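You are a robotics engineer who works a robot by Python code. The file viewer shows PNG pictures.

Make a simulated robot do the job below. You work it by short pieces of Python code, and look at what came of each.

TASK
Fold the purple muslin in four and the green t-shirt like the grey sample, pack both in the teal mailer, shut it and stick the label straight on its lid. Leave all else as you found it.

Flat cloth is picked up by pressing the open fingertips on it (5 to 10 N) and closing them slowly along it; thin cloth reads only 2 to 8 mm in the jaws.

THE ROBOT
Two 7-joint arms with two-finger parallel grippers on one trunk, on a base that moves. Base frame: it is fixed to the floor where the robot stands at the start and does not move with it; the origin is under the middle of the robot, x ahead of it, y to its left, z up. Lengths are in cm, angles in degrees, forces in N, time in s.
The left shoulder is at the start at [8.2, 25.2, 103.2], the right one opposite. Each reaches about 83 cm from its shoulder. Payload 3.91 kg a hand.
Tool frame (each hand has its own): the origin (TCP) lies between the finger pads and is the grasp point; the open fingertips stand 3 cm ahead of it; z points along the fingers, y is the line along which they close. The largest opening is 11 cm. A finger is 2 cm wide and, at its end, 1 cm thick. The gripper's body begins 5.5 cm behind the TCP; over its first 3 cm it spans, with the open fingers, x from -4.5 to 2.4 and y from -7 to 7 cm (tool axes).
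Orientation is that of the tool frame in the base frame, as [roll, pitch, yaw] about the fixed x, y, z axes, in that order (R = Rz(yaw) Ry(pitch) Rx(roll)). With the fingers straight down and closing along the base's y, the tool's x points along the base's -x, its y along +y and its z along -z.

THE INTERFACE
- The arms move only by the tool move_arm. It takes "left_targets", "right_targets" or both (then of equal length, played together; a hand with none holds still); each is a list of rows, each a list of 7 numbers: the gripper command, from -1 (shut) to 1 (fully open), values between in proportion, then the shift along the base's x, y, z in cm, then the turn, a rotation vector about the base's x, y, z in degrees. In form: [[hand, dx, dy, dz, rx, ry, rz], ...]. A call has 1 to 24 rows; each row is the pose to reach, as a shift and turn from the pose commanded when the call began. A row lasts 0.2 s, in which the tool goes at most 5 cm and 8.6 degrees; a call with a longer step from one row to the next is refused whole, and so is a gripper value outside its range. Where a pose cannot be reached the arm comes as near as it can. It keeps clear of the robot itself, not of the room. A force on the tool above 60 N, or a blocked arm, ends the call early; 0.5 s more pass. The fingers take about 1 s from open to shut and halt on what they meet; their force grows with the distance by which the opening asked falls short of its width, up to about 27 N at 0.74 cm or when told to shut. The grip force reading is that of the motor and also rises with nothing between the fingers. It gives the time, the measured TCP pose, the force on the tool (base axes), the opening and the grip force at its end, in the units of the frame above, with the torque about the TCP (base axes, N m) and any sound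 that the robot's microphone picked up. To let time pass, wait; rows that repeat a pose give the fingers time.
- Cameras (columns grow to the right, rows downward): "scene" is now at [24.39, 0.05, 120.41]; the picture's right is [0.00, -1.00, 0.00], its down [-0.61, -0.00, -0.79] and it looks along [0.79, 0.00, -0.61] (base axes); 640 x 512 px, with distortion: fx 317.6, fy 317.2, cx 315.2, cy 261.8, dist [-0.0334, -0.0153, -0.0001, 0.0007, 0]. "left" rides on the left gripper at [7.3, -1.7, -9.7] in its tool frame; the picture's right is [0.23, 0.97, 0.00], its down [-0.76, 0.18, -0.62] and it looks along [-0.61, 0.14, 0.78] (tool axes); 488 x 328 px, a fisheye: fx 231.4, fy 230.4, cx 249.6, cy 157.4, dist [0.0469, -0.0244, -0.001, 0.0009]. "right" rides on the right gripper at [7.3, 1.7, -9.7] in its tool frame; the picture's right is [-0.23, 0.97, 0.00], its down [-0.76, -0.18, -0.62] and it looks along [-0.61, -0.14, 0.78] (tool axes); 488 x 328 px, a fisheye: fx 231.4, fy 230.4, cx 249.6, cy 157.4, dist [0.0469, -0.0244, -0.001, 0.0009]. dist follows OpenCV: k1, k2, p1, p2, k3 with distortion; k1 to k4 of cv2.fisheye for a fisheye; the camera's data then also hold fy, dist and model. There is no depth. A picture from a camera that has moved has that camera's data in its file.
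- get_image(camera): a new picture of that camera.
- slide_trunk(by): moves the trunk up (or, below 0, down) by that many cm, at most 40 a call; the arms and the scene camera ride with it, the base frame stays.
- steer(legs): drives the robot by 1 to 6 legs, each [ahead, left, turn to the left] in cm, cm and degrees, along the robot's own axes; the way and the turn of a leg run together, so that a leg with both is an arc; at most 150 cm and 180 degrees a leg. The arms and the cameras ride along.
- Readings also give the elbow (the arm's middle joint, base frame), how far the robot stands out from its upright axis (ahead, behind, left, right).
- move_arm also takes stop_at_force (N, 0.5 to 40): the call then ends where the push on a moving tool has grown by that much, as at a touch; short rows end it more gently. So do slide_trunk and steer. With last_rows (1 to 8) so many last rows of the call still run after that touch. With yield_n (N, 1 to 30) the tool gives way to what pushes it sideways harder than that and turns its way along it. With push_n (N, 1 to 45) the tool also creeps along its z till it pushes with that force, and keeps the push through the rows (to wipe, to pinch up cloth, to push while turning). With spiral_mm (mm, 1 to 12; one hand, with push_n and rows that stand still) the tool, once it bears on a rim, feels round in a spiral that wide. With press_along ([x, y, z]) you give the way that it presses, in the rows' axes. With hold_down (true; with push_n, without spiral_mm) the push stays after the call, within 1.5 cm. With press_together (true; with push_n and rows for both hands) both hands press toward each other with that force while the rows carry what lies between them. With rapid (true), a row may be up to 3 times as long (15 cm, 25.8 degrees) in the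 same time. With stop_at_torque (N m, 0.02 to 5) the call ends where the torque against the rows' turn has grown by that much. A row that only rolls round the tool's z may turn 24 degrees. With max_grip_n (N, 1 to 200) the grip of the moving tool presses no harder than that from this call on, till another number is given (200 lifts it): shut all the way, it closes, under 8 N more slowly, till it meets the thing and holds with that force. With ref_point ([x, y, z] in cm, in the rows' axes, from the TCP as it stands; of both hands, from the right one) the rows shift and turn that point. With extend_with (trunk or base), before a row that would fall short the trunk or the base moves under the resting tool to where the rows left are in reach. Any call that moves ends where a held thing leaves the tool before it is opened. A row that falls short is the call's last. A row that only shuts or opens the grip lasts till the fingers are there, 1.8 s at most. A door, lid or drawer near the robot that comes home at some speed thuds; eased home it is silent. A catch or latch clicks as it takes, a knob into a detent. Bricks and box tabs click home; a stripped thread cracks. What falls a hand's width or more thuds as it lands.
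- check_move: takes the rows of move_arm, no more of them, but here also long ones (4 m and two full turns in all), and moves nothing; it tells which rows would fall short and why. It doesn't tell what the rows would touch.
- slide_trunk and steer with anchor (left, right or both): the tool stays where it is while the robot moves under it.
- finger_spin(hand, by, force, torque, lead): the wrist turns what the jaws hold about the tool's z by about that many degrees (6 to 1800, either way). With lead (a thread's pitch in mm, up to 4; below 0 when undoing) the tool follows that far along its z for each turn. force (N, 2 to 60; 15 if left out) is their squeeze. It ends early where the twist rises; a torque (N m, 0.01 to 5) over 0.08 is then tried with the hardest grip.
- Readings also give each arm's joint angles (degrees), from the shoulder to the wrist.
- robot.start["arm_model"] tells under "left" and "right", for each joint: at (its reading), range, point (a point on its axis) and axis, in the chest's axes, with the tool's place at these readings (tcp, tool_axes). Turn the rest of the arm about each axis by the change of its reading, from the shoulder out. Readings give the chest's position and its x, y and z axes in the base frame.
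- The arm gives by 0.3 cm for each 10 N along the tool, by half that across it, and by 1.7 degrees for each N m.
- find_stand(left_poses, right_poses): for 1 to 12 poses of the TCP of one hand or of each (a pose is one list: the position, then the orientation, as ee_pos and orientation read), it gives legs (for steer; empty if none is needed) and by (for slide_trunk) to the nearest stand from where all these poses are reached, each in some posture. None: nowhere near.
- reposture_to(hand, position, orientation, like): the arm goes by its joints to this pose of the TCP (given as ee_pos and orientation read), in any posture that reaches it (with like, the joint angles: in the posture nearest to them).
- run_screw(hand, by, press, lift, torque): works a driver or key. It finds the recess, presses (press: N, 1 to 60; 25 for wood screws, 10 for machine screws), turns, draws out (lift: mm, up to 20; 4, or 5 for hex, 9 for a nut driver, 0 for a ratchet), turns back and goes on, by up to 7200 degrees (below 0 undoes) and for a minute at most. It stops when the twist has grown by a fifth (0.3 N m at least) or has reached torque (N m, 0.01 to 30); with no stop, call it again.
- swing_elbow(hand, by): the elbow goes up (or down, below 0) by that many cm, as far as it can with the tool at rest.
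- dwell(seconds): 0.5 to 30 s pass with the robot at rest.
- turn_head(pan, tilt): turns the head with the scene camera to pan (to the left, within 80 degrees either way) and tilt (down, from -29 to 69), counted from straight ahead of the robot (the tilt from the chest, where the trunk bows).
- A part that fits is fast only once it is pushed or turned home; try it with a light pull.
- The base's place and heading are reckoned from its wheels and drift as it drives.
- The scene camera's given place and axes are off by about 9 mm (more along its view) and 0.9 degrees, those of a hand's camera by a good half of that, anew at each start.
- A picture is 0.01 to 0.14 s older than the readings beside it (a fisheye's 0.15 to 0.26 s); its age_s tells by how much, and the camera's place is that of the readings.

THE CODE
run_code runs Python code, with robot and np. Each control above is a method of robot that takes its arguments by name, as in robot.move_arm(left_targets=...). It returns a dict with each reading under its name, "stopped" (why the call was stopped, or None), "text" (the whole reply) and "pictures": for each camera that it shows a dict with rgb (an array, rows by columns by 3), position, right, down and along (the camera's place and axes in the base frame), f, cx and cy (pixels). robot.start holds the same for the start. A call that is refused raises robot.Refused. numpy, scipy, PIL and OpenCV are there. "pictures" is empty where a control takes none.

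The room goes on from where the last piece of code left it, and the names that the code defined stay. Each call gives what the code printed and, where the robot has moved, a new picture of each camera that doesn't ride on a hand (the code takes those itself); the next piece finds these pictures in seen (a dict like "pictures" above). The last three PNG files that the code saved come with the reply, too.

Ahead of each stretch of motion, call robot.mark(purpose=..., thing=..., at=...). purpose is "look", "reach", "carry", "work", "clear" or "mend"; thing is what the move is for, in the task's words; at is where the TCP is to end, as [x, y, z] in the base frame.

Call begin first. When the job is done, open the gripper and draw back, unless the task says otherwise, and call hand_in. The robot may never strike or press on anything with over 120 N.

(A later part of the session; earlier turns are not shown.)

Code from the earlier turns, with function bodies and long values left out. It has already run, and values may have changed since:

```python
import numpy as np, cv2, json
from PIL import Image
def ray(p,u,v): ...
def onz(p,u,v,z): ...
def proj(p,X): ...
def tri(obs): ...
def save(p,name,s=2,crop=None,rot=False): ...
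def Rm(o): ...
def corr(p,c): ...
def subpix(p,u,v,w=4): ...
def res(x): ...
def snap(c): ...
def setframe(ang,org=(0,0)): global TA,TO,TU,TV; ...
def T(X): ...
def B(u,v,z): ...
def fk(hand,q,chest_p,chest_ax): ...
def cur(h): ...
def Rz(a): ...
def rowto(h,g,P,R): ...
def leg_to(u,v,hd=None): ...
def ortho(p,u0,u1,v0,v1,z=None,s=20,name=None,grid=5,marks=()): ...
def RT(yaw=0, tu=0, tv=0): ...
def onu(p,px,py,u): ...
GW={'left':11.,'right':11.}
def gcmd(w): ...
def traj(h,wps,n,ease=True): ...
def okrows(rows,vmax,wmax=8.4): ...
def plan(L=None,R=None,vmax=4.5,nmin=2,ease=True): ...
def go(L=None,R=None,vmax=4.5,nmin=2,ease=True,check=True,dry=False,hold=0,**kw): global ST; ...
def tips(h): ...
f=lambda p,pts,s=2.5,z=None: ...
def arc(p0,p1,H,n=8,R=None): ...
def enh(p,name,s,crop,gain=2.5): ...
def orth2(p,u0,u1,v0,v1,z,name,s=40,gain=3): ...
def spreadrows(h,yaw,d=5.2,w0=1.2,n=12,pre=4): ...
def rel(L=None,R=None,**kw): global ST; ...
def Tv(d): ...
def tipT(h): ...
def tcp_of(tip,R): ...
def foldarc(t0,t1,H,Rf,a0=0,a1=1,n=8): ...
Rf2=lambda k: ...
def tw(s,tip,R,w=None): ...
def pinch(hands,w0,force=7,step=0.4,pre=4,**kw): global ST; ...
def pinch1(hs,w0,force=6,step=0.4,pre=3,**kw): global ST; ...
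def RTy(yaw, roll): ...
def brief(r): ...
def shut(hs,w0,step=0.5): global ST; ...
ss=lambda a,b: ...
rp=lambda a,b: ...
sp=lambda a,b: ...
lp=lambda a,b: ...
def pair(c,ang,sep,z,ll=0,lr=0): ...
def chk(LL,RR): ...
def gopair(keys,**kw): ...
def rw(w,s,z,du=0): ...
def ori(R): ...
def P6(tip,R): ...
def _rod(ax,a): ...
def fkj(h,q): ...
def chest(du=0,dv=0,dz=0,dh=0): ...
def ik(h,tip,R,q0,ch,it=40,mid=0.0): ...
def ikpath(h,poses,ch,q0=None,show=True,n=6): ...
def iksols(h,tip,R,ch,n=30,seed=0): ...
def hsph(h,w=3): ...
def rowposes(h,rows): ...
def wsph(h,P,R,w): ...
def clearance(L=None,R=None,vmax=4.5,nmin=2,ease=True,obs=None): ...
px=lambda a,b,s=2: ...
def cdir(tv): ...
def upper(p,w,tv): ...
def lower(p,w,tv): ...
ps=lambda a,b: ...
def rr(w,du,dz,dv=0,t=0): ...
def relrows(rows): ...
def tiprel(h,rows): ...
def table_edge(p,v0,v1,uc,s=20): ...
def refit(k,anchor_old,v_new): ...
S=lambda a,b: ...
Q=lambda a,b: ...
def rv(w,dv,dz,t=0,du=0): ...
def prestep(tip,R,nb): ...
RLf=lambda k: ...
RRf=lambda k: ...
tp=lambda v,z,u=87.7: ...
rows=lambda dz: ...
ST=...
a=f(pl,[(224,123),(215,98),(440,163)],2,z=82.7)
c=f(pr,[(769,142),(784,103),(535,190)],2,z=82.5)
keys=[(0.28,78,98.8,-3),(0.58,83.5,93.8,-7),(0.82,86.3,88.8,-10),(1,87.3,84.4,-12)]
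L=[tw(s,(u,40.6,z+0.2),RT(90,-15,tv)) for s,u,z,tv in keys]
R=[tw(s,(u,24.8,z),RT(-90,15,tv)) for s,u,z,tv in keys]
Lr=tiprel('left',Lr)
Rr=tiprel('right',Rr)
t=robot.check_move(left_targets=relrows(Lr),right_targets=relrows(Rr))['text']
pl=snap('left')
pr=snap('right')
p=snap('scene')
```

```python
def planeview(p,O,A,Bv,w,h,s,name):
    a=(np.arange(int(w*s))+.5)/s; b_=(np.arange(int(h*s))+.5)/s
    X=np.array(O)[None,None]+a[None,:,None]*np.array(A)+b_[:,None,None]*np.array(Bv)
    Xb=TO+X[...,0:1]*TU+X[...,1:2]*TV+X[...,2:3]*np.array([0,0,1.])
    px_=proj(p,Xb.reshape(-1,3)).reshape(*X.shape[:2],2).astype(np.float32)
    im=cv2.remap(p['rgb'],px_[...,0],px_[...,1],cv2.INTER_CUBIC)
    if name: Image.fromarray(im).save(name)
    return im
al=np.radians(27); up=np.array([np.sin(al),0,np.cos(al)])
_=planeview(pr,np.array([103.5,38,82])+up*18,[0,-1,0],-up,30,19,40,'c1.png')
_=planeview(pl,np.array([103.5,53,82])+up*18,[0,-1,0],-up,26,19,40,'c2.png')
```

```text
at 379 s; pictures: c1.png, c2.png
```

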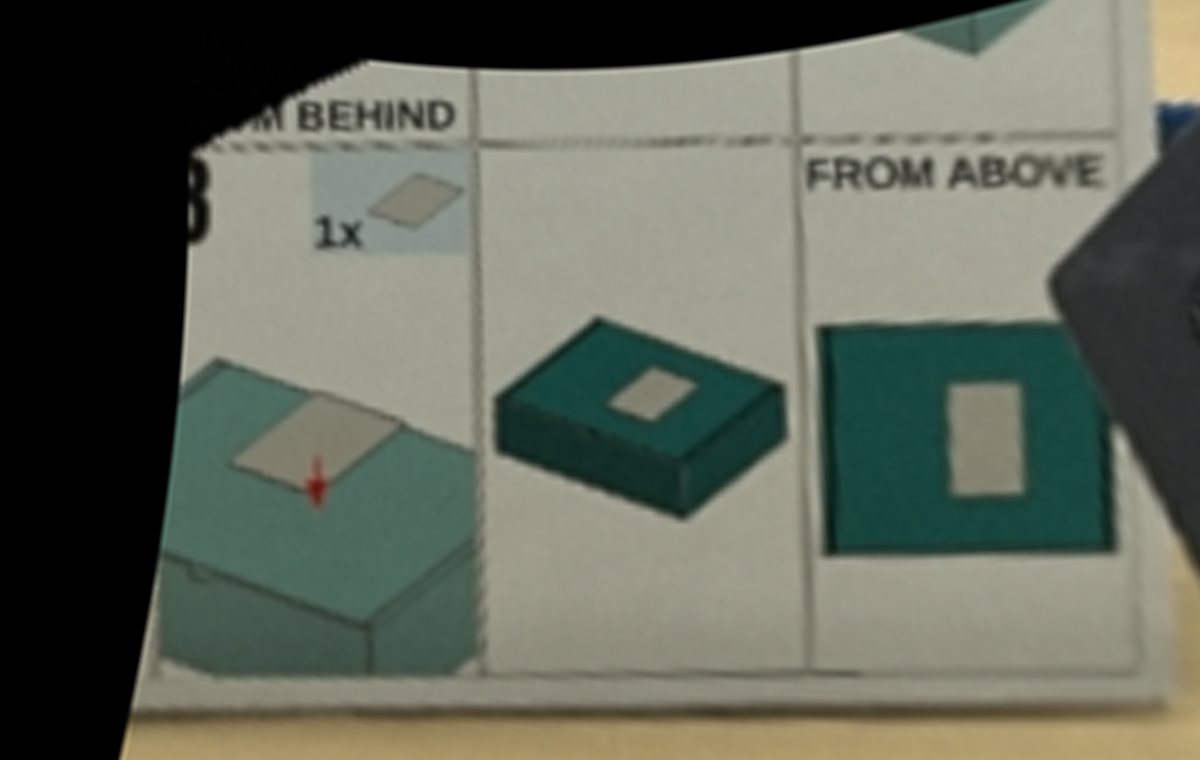

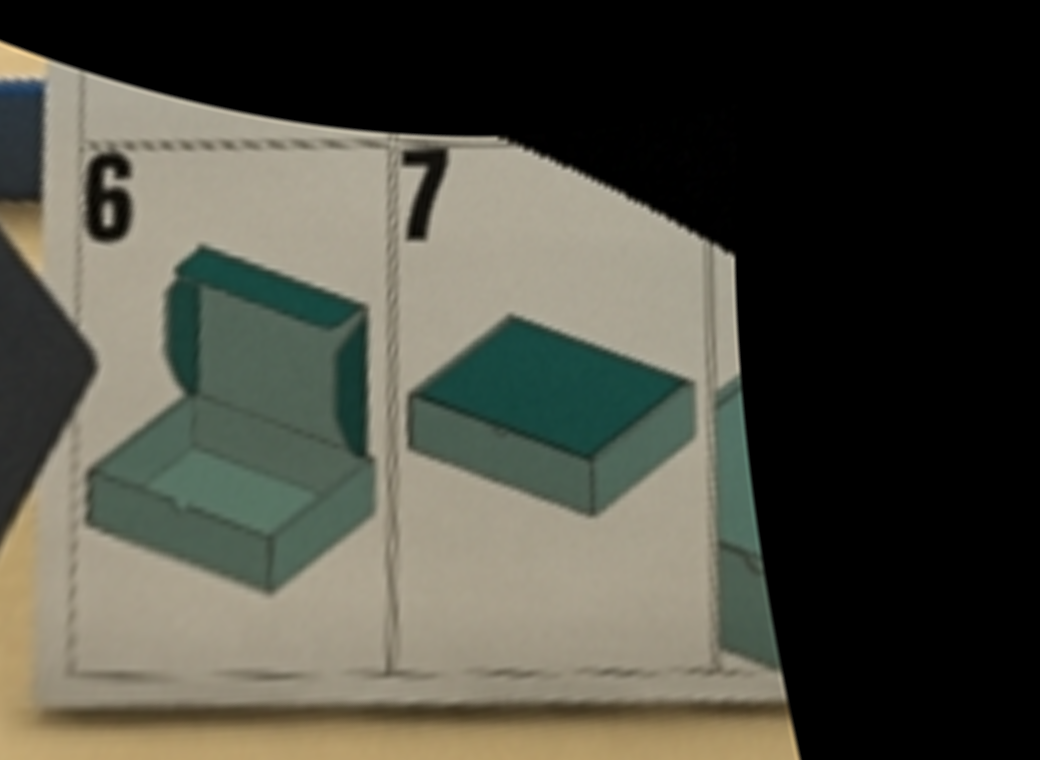

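```python
RLs=RT(0,9,-3); RRs=RT(-180,9,24)
L=[tw(0.45,(89.5,37,95),RT(55,-6,-3)),tw(1,(87,26.2,89),RLs,5.2)]
R=[tw(0.45,(77,23,93.5),RT(-125,14,24)),tw(1,(73,25.6,89),RRs,5.2)]
clearance(L,R)
print(chk([((87,26,89),RLs),((87,26,82.8),RLs),((87,27.5,83),RT(0,15,-3))],[((73,26,89),RRs),((73,26,82.8),RRs),((73,27.5,83),RT(-180,15,24))]))
go(L,R,dry=True)
```

```text
n 19 hand-hand [6. 6. 7. 7. 7. 8. 8. 8. 7. 7. 6. 5. 4. 3. 2. 2. 1. 1. 1.] {('card', 'l'): (5.4, 8)}
left hand would fall short: row 1, 2, 3 (row 1: the arm would meet the robot's body; short by 4.8 cm and 26.0 degrees; no clear posture reaches the last pose from here; it does with the base 0.0 cm ahead and -10.0 to the left and the trunk moved by -15.0; with extend_with the robot looks for a place from which the rows are in reach)
CHECK n= 19 left hand would fall short: row 14, 15, 16, 17, 18, 19 (row 14: the arm would meet the robot's body; short by 1.5 cm and 6.0 degrees; no clear posture reaches the last pose from here; it does with the base 0.0 cm ahead and -10.0 to the left and the trunk moved by -15.0; with extend_with the robot looks for a place from which the rows are in reach)
at 379 s; pictures: scene
```

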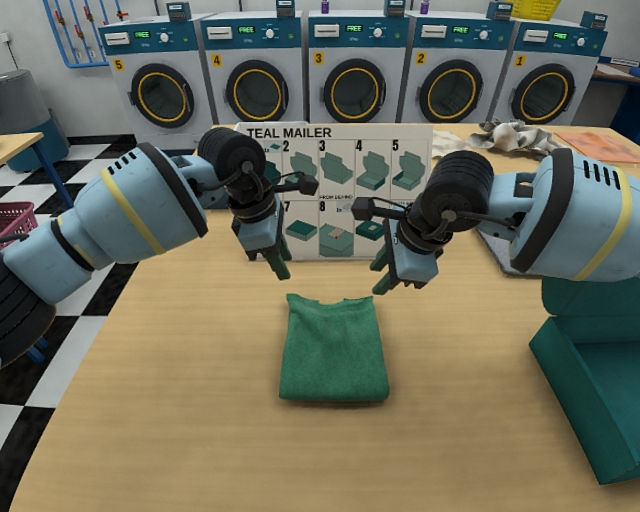

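```python
nb=(27.5,24,-9)
RLs=RT(0,9,-3); RRs=RT(-180,9,27)
x,y,hd=ST['robot x, y, heading']; b=T([x,y,0]); ch=chest(nb[0]-b[0],nb[1]-b[1],0,TA+nb[2]-hd)
_=ikpath('left',[((87,26,89),RLs),((87,26,82.8),RLs),((87,28,83),RT(0,15,-3)),((86,33,102),RT(0,0,-8))],ch)
_=ikpath('right',[((73,26,89),RRs),((73,26,82.8),RRs),((73,28,83),RT(-180,15,27)),((72,33,102),RT(-180,0,22))],ch)
pL,RL=prestep((87,26.2,91),RLs,nb); pR,RR_=prestep((72.8,25.6,91),RRs,nb); print(pL,pR)
L=[tw(0.45,(89,45,94),RT(55,-6,-3)),tw(1,pL,RL,5.2)]
R=[tw(0.45,(77,32,93),RT(-125,14,26)),tw(1,pR,RR_,5.2)]
clearance(L,R); go(L,R,dry=True)
```

```text
l [87 26 89] [ 108.   14.  -84.   65. -100.  100. -120.] err 0.0 elb [ 70.  48. 111.]
  l [87. 26. 83.] [ 103.   12.  -87.   62. -103.   94. -121.] err 0.0 elb [ 70.  47. 108.]
  l [87 28 83] [ 104.   12.  -89.   62. -105.   98. -121.] err 0.0 elb [ 70.  47. 108.]
  l [ 86  33 102] [ 116.   27.  -74.   74.  -87.  110. -123.] err 0.0 elb [ 70.  56. 116.]
  r [73 26 89] [ 101.    8.  -88.  109. -131.   86.   90.] err 0.0 elb [ 61.  -8. 107.]
  r [73. 26. 83.] [  96.    8.  -94.  106. -137.   80.   90.] err 0.0 elb [ 60.  -8. 104.]
  r [73 28 83] [  95.    8.  -93.  105. -138.   75.   89.] err 0.0 elb [ 60.  -8. 103.]
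  r [ 72  33 102] [ 115.  -12.  -77.   90. -113.  103.   88.] err 0.0 elb [ 62.   3. 115.]
[87.03 47.34 91.  ] [73.1 44.5 91. ]
n 16 hand-hand [6. 6. 6. 7. 7. 7. 7. 7. 6. 5. 4. 3. 3. 2. 2. 1.] {}
CHECK n= 16 every row is in reach
at 379 s; pictures: scene
```

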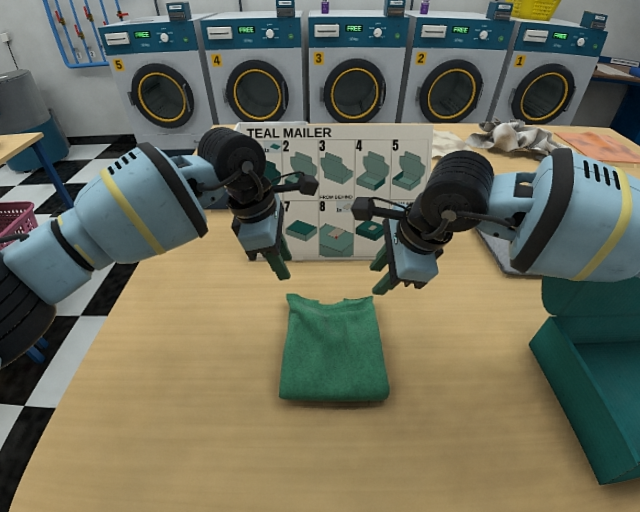

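```python
robot.mark(purpose='reach',thing='green t-shirt',at=list(map(float,B(*tcp_of((87,26,83),RLs)))))
if go(L,R):
    ST=robot.steer(legs=[leg_to(nb[0],nb[1],TA+nb[2])]); brief(ST)
pl=snap('left'); save(pl,'l.png',2); pr=snap('right'); save(pr,'r.png',2)
```

```text
rows 16
l tip [87.01 47.32 91.03] ori [170.9, -2.9, -153.0] F [0.09 0.29 0.1 ] M [-0.04  0.01  0.01] w 5.22 gf 0.1 q7 -119.7 elb [ 67.  66. 112.]
r tip [73.17 44.58 90.97] ori [-170.6, -27.1, 27.0] F [ 0.67 -0.85  0.2 ] M [0.1  0.08 0.08] w 5.22 gf 0.0 q7 87.6 elb [ 67.   9. 106.]
t 382.6 base [28.64 35.72] 18.0 stopped None []
l tip [87.03 26.09 91.04] ori [170.9, -2.8, -162.1] F [ 0.1  -0.03  0.  ] M [0.   0.01 0.  ] w 5.22 gf 0.0 q7 -119.6 elb [ 71.  48. 112.]
r tip [72.88 25.63 90.98] ori [-170.6, -27.2, 17.9] F [ 0.29 -0.72  0.5 ] M [0.07 0.05 0.06] w 5.22 gf 0.0 q7 87.5 elb [ 61.  -8. 106.]
t 384.6 base [27.46 24.42] 9.0 stopped None []
at 385 s; pictures: scene, l.png, r.png
```

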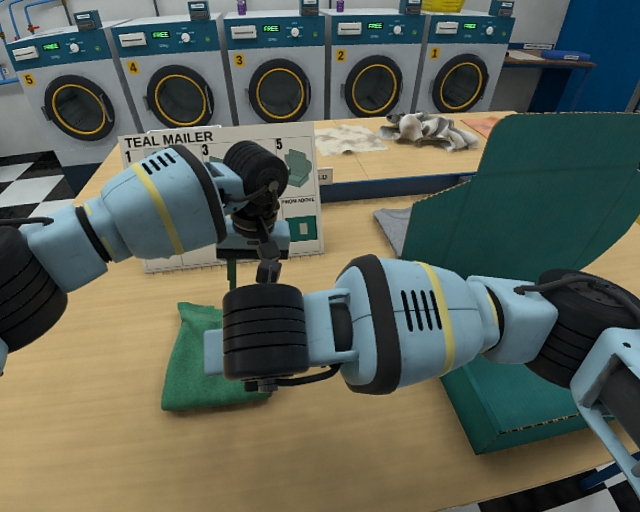

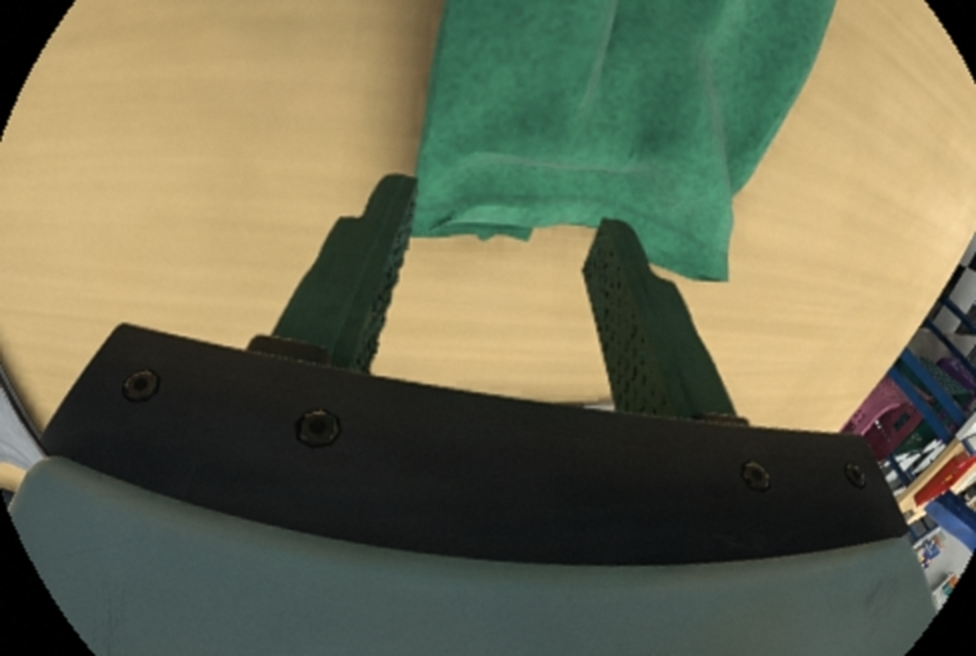

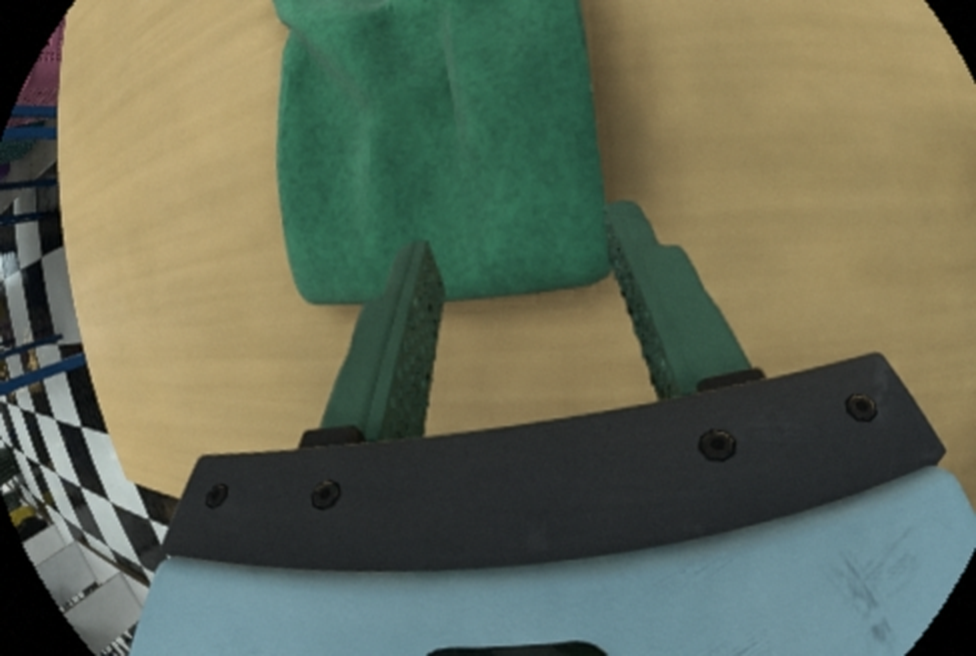

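```python
a=f(pl,[(412,236),(420,160),(445,0)],2,z=83.3); c=f(pr,[(610,270),(603,170),(582,0),(520,294)],2,z=83.6); print(a,c)
print(f(pl,[(420,160)],2,z=82.5),f(pr,[(603,170)],2,z=82.5))
```

```text
[array([91.65, 24.08, 83.3 ]), array([87.89, 23.93, 83.3 ]), array([81.04, 23.77, 83.3 ])] [array([71.11, 23.19, 83.6 ]), array([75.66, 23.02, 83.6 ]), array([83.94, 22.77, 83.6 ]), array([70.35, 27.51, 83.6 ])]
[array([88.15, 23.99, 82.5 ])] [array([75.75, 23.03, 82.5 ])]
at 385 s; pictures: none, as the robot has not moved
```

```python
tl=np.array([87.2,25.75,83.0]); tr=np.array([73.2,24.9,83.05])
L=[tw(0.5,tl+[0,-0.1,3],RLs),tw(1,tl,RLs,5.2)];R=[tw(0.5,tr+[0,-0.1,3],RRs),tw(1,tr,RRs,5.2)]
clearance(L,R)
go(L,R,vmax=2,nmin=6)
pl=snap('left'); save(pl,'l.png',2); pr=snap('right'); save(pr,'r.png',2)
```

```text
n 3 hand-hand [1. 1. 1.] {}
rows 7
l tip [87.16 25.77 83.05] ori [170.9, -2.9, -162.0] F [-0.03  0.22  0.2 ] M [-0.02 -0.    0.01] w 5.22 gf 0.1 q7 -121.3 elb [ 70.  47. 108.]
r tip [73.22 24.9  83.06] ori [-171.1, -27.1, 18.1] F [ 0.23 -0.91  1.4 ] M [0.07 0.05 0.05] w 5.22 gf 0.2 q7 86.6 elb [ 59.  -9. 102.]
t 386.4 base [27.46 24.41] 9.0 stopped None []
at 386 s; pictures: scene, l.png, r.png
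```

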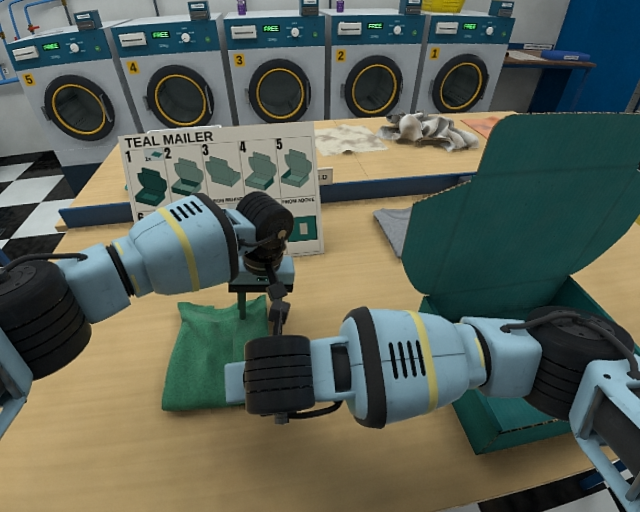

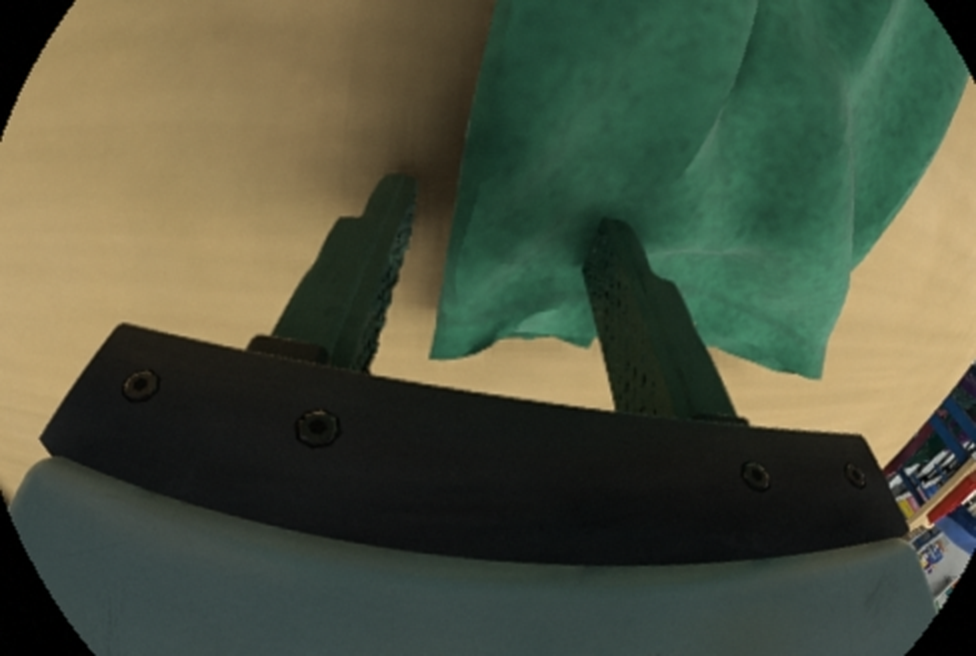

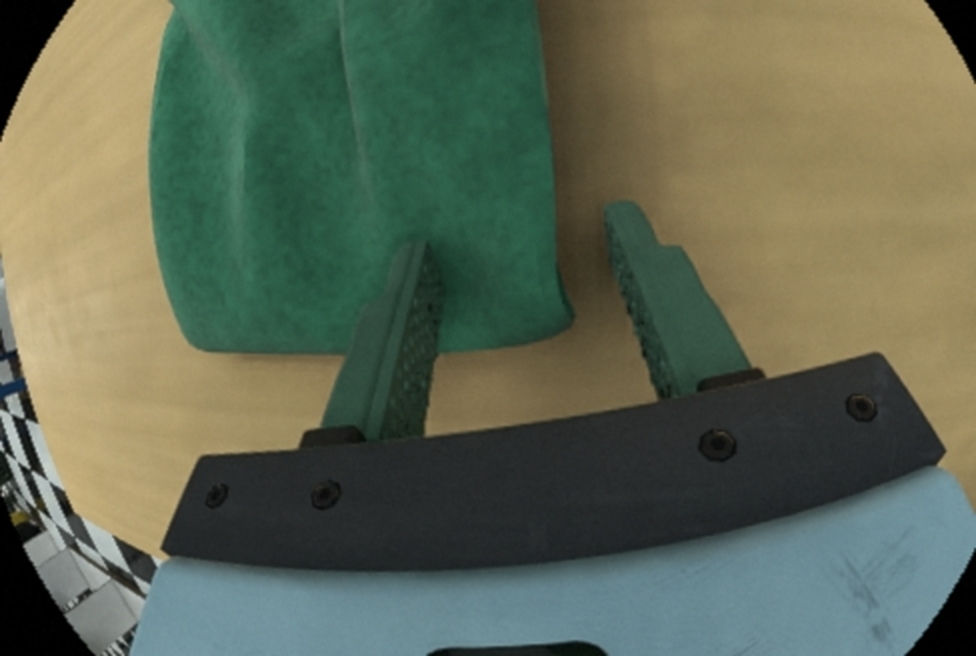

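```python
robot.mark(purpose='work',thing='green t-shirt',at=list(map(float,B(*tcp_of((87.2,28,83.2),RLs)))))
rel(L=[(5.2,0,0.1*k,0) for k in range(1,5)],R=[(5.2,0,0.12*k,0) for k in range(1,5)],push_n=4,press_along=[0,0,-1])
for h in('left','right'): print(h,[T(x).round(2) for x in tips(h)])
```

```text
l tip [87.2  25.93 82.83] ori [171.4, -2.8, -162.2] F [-0.92 -2.86  3.6 ] M [-0.24 -0.02 -0.04] w 5.25 gf 1.0 q7 -121.6 elb [ 70.  47. 108.]
r tip [73.11 25.39 82.86] ori [-171.0, -27.1, 18.1] F [ 0.62 -1.67  2.2 ] M [0.13 0.05 0.07] w 5.22 gf 0.1 q7 86.8 elb [ 59.  -9. 102.]
t 387.7 base [27.46 24.41] 9.0 stopped None []
left [array([86.18, 23.34, 82.48]), array([88.17, 23.33, 82.39]), array([86.22, 28.53, 83.27]), array([88.22, 28.52, 83.17])]
right [array([73.81, 27.97, 83.68]), array([72.03, 27.96, 82.77]), array([74.2 , 22.81, 82.95]), array([72.42, 22.8 , 82.04])]
at 388 s; pictures: scene
```

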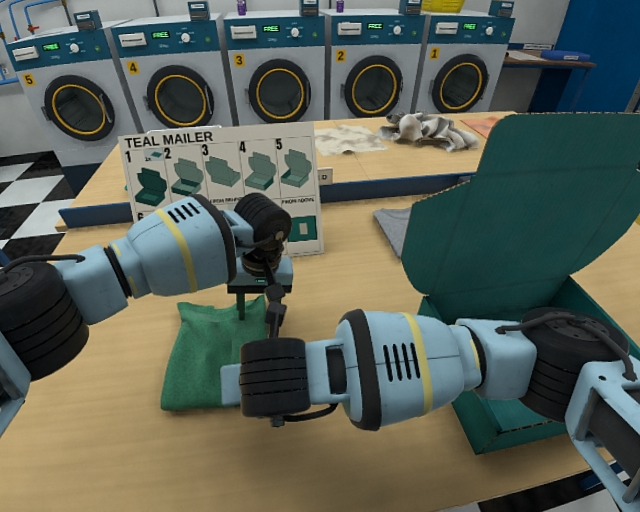

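```python
def rows_abs(h,seq):
    "seq of (tip,R,w) -> rows"
    return [rowto(h,gcmd(w),B(*tcp_of(tp_,R)),R) for tp_,R,w in seq]
def inner_dir(R,d):
    y=Tv(R[:,1]); return y if y@np.array(d,float)>0 else -y
def sweep(Pin,Rf,ws,ts,d,lift=()):
    out=[]
    for w,t in zip(ws,ts):
        R=Rf(t); c=inner_dir(R,d); out.append((np.array(Pin)-c*max(w,1.1)/2,R,w))
    tp_,R,w=out[-1]
    for dl in lift: out.append((tp_+np.array(dl),R,0))
    return out
ws=[5.2,4.7,4.2,3.7,3.2,2.7,2.2,1.7,1.2,0]
tL=[6.3,6.9,7.6,8.4,9.4,10.7,12.4,14,15,15]; tR=[7.8,8.4,9.2,10.2,11.4,12.9,14.5,15.5,16,16]
lift=[(0,0.1,0.7),(0,0.3,1.8),(0,0.6,3)]
# commanded pose lies a little under the measured one after the press
sl=sweep((87.2,28.5,83.15),lambda t:RT(0,t,-3),ws,tL,(0,1,0),lift); sr=sweep((72.9,27.95,83.2),lambda t:RT(-180,t,27),ws,tR,(0,1,0),lift)
a=dict(left_targets=rows_abs('left',sl),right_targets=rows_abs('right',sr))
t=robot.check_move(**a)['text']; print(t)
if 'every' in t:
    ST=robot.move_arm(**a); GW['left']=GW['right']=0; brief(ST)
pl=snap('left'); save(pl,'l.png',2); pr=snap('right'); save(pr,'r.png',2)
p=snap('scene'); save(p,'s.png',7,(150,270,320,430))
```

```text
every row is in reach
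l tip [87.14 28.8  85.8 ] ori [164.7, -3.1, -162.0] F [-0.29  0.41 -0.6 ] M [-0.06  0.07  0.03] w 0.7 gf 24.1 q7 -120.9 elb [ 70.  48. 110.]
r tip [73.06 28.03 85.99] ori [-164.0, -27.1, 17.5] F [ 1.21 -0.81  0.3 ] M [0.07 0.05 0.07] w 0.7 gf 10.8 q7 85.5 elb [ 60.  -8. 102.]
t 396.0 base [27.46 24.41] 9.0 stopped None []
at 396 s; pictures: scene, l.png, r.png, s.png
```

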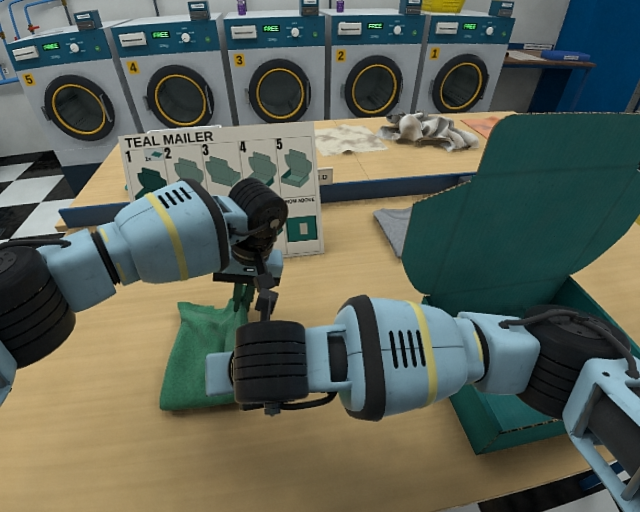

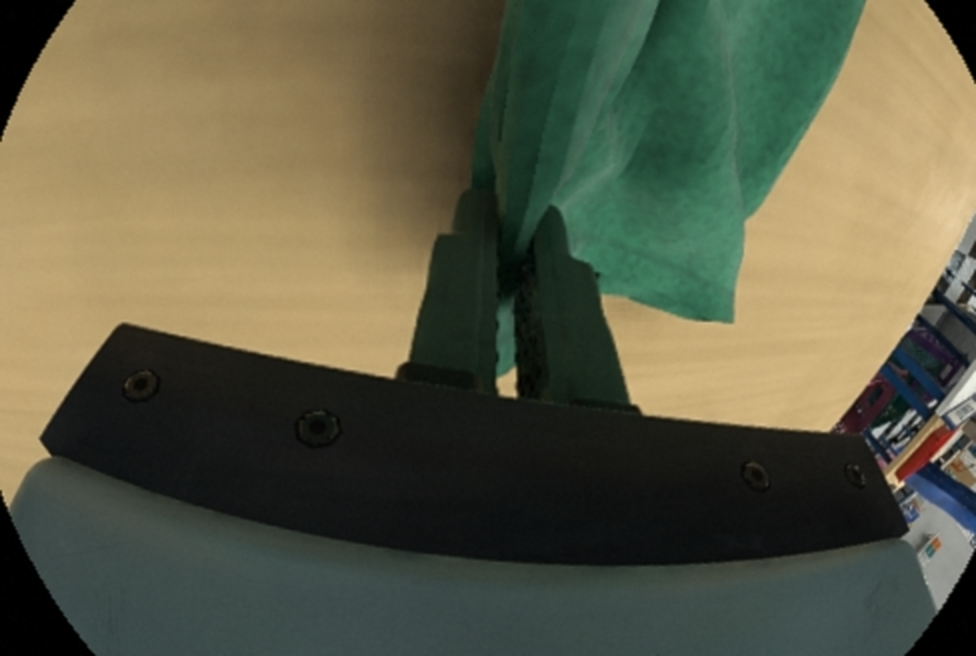

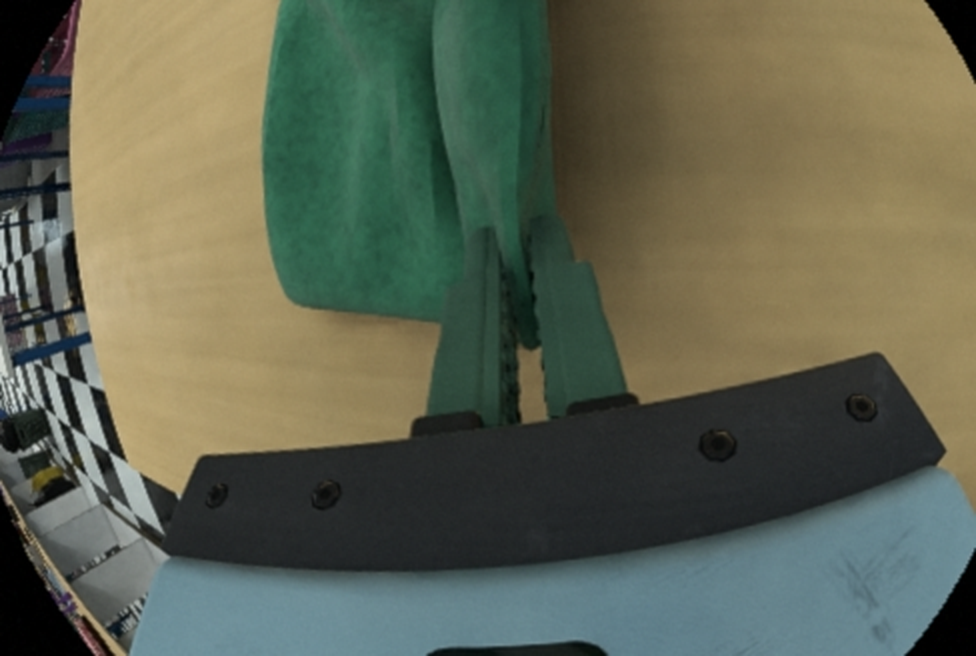

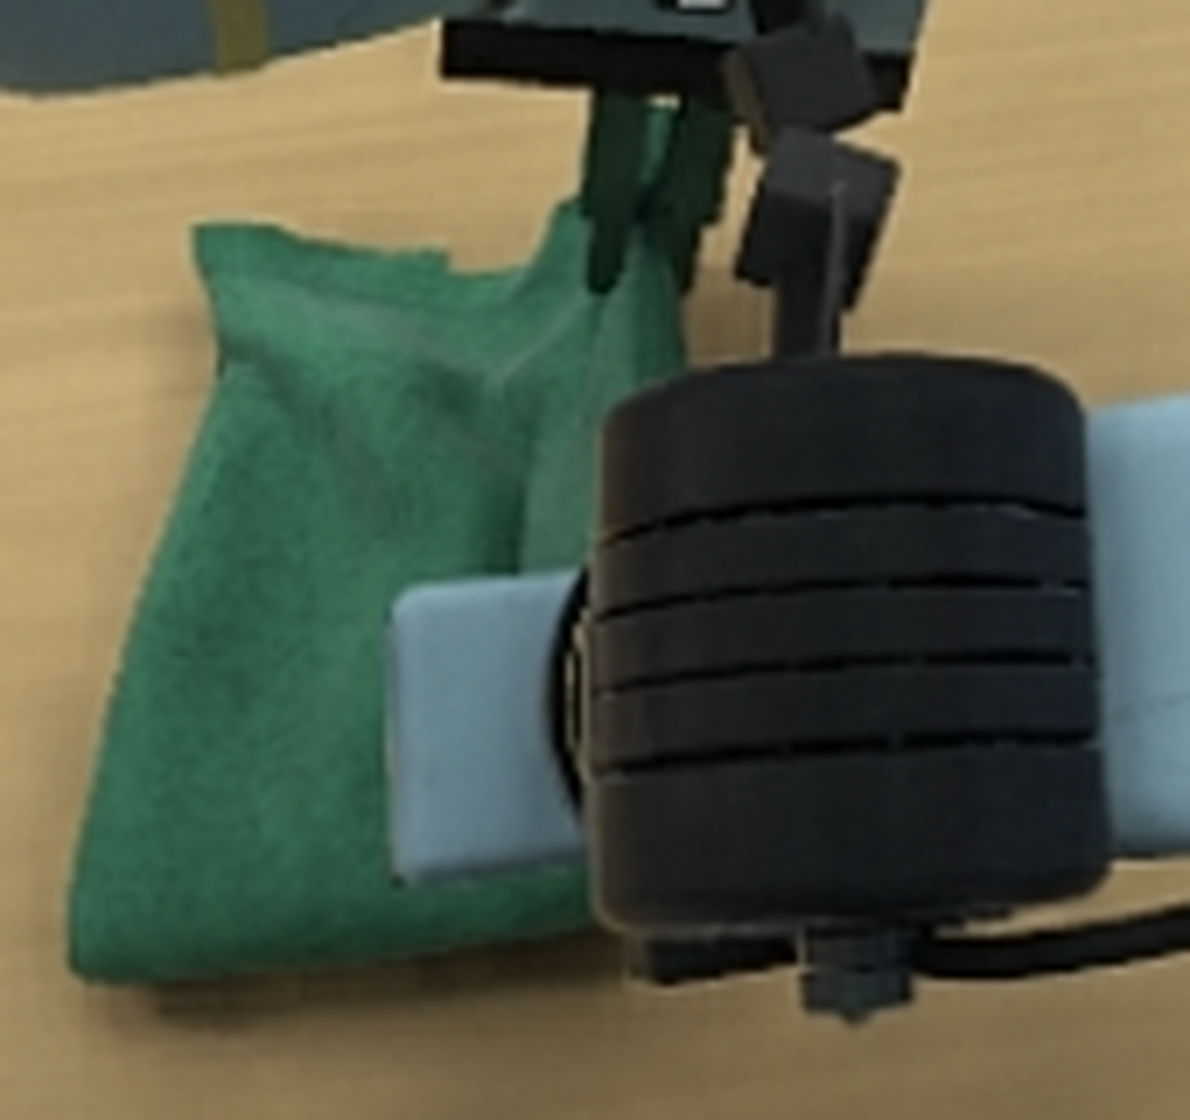

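```python
L=[tw(0.5,(86.8,32.5,93),RT(0,6,-5)),tw(1,(85,36,100),RT(0,0,-8))]
R=[tw(0.5,(72.6,31.7,93.1),RT(-180,7,25)),tw(1,(70.8,35.2,100),RT(-180,0,22))]
clearance(L,R)
robot.mark(purpose='carry',thing='green t-shirt',at=list(map(float,B(64,-12,88.5))))
go(L,R,vmax=2.5,nmin=8)
pl=snap('left'); save(pl,'l.png',2); pr=snap('right'); save(pr,'r.png',2)
```

```text
n 6 hand-hand [1. 1. 2. 2. 1. 1.] {}
rows 10
l tip [84.99 36.06 99.95] ori [-180.0, -8.1, -162.2] F [-1.77  0.36 -0.9 ] M [-0.02  0.07  0.01] w 0.7 gf 24.4 q7 -123.0 elb [ 69.  59. 117.]
r tip [70.83 35.2  99.97] ori [179.9, -21.7, 18.2] F [ 2.34 -0.23  0.  ] M [ 0.06 -0.04  0.04] w 0.67 gf 11.2 q7 91.3 elb [ 62.   5. 116.]
t 398.4 base [27.46 24.41] 9.0 stopped None []
at 399 s; pictures: scene, l.png, r.png
```

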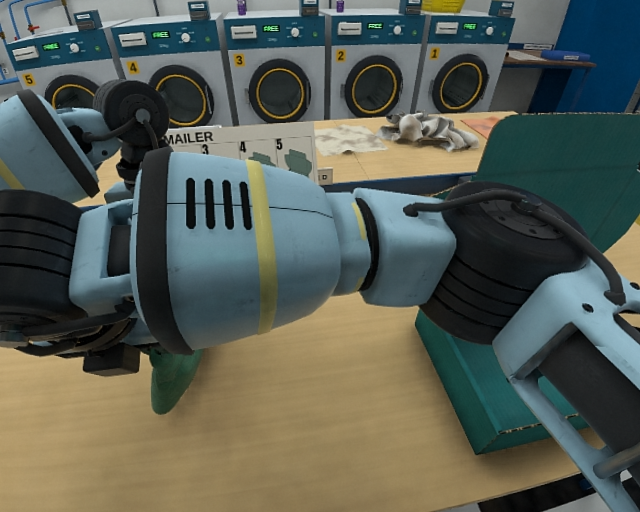

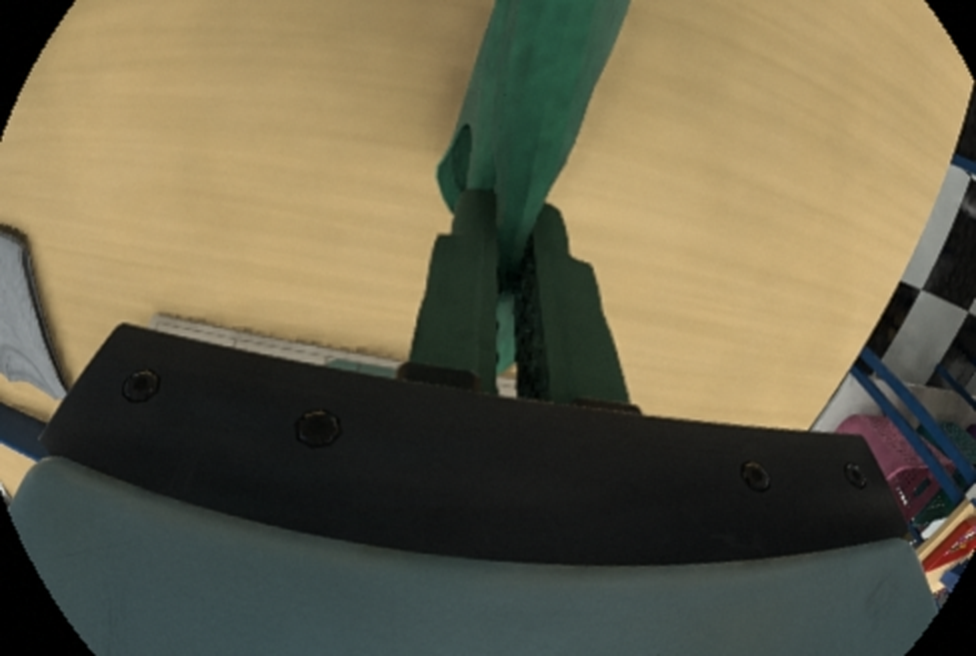

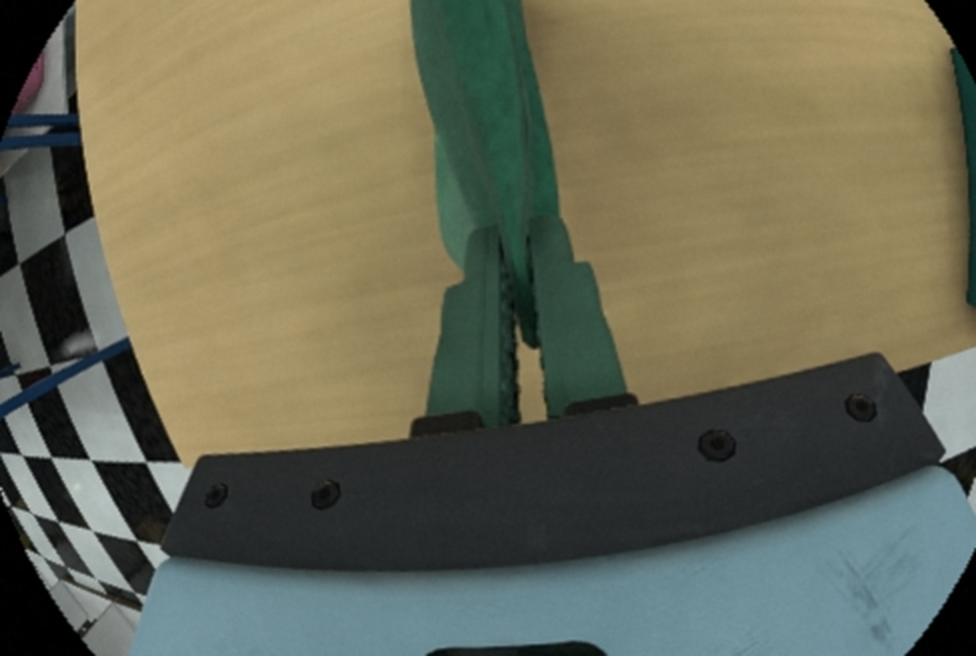

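```python
def pr2(c,phi,tv=0,sep=13.9,ll=8,lr=22,dphi=0):
    a=np.radians(phi+dphi); d=np.array([np.cos(a),np.sin(a),0]); c=np.array(c,float)
    Z=Rz(phi-90); return (c+d*sep/2,Z@RT(90,-ll,tv)),(c-d*sep/2,Z@RT(-90,lr,tv))
def keys2(ks):
    L=[];R=[]
    for s,c,phi,kw in ks:
        a,b_=pr2(c,phi,**kw); L.append(tw(s,*a)); R.append(tw(s,*b_))
    return L,R
ks=[(0.25,(76.5,33,103),18,dict(dphi=2,tv=3)),(0.5,(74,29,105),40,dict(tv=7,dphi=1)),(0.75,(71.5,24,106.5),61,dict(tv=11)),(1,(69.5,19.5,107.5),81,dict(tv=15))]
L,R=keys2(ks); clearance(L,R); go(L,R,dry=True)
_=ikpath('left',[pr2(c,phi,**kw)[0] for s,c,phi,kw in ks],chest()); _=ikpath('right',[pr2(c,phi,**kw)[1] for s,c,phi,kw in ks],chest())
```

```text
n 16 hand-hand [1. 1. 1. 1. 1. 1. 1. 1. 1. 1. 1. 1. 1. 1. 1. 1.] {}
CHECK n= 16 every row is in reach
  l [ 83.  35. 103.] [ 120.   38.  -81.   87.  -78.  101. -101.] err 0.0 elb [ 68.  62. 118.]
  l [ 79.  34. 105.] [122.  43. -79. 101. -77.  95. -71.] err 0.0 elb [ 66.  64. 119.]
  l [ 75.  30. 106.] [126.  42. -79. 114. -80.  90. -37.] err 0.0 elb [ 66.  64. 120.]
  l [ 71.  26. 108.] [131.  36. -81. 123. -84.  90.  -3.] err 0.0 elb [ 67.  61. 123.]
  r [ 70.  31. 103.] [ 120.   -5.  -79.  101. -106.   97.   75.] err 0.0 elb [ 63.  -1. 118.]
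  r [ 69.  24. 105.] [ 120.    9.  -76.  113. -102.   95.   53.] err 0.0 elb [ 62.  -9. 118.]
  r [ 68.  18. 106.] [118.  23. -71. 122. -97.  91.  26.] err 0.0 elb [ 59. -17. 118.]
  r [ 68.  13. 108.] [115.  35. -66. 124. -91.  87.  -4.] err 0.0 elb [ 55. -23. 116.]
at 399 s; pictures: scene
```

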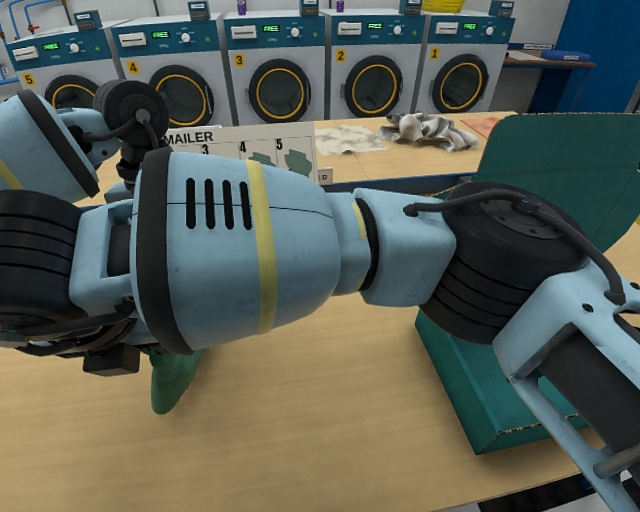

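```python
if go(L,R,vmax=3.5):
    ST=robot.steer(legs=[leg_to(18.5,-18.5,TA)]); brief(ST)
pl=snap('left'); save(pl,'l.png',2); pr=snap('right'); save(pr,'r.png',2)
p=snap('scene'); save(p,'s.png',2)
```

```text
rows 16
l tip [ 70.62  26.31 107.5 ] ori [-164.9, -7.7, -83.4] F [ 0.25  0.13 -0.5 ] M [ 0.01  0.03 -0.08] w 0.67 gf 23.6 q7 -2.9 elb [ 67.  60. 123.]
r tip [ 68.33  12.62 107.52] ori [164.2, -21.4, 104.4] F [ 0.04 -1.17  0.3 ] M [0.14 0.03 0.03] w 0.67 gf 10.8 q7 -3.2 elb [ 55. -23. 116.]
t 402.8 base [27.46 24.41] 9.0 stopped None []
l tip [ 60.48 -10.28 107.5 ] ori [-164.9, -7.7, -74.5] F [ 0.25  0.13 -0.3 ] M [ 0.02  0.03 -0.08] w 0.67 gf 23.4 q7 -2.9 elb [ 52.  23. 123.]
r tip [ 60.3  -24.14 107.51] ori [164.2, -21.3, 113.3] F [ 0.55 -0.91  0.4 ] M [0.09 0.08 0.04] w 0.67 gf 10.6 q7 -3.1 elb [ 53. -61. 116.]
t 407.5 base [ 17.97 -19.22] 17.8 stopped None []
at 409 s; pictures: scene, l.png, r.png, s.png
```

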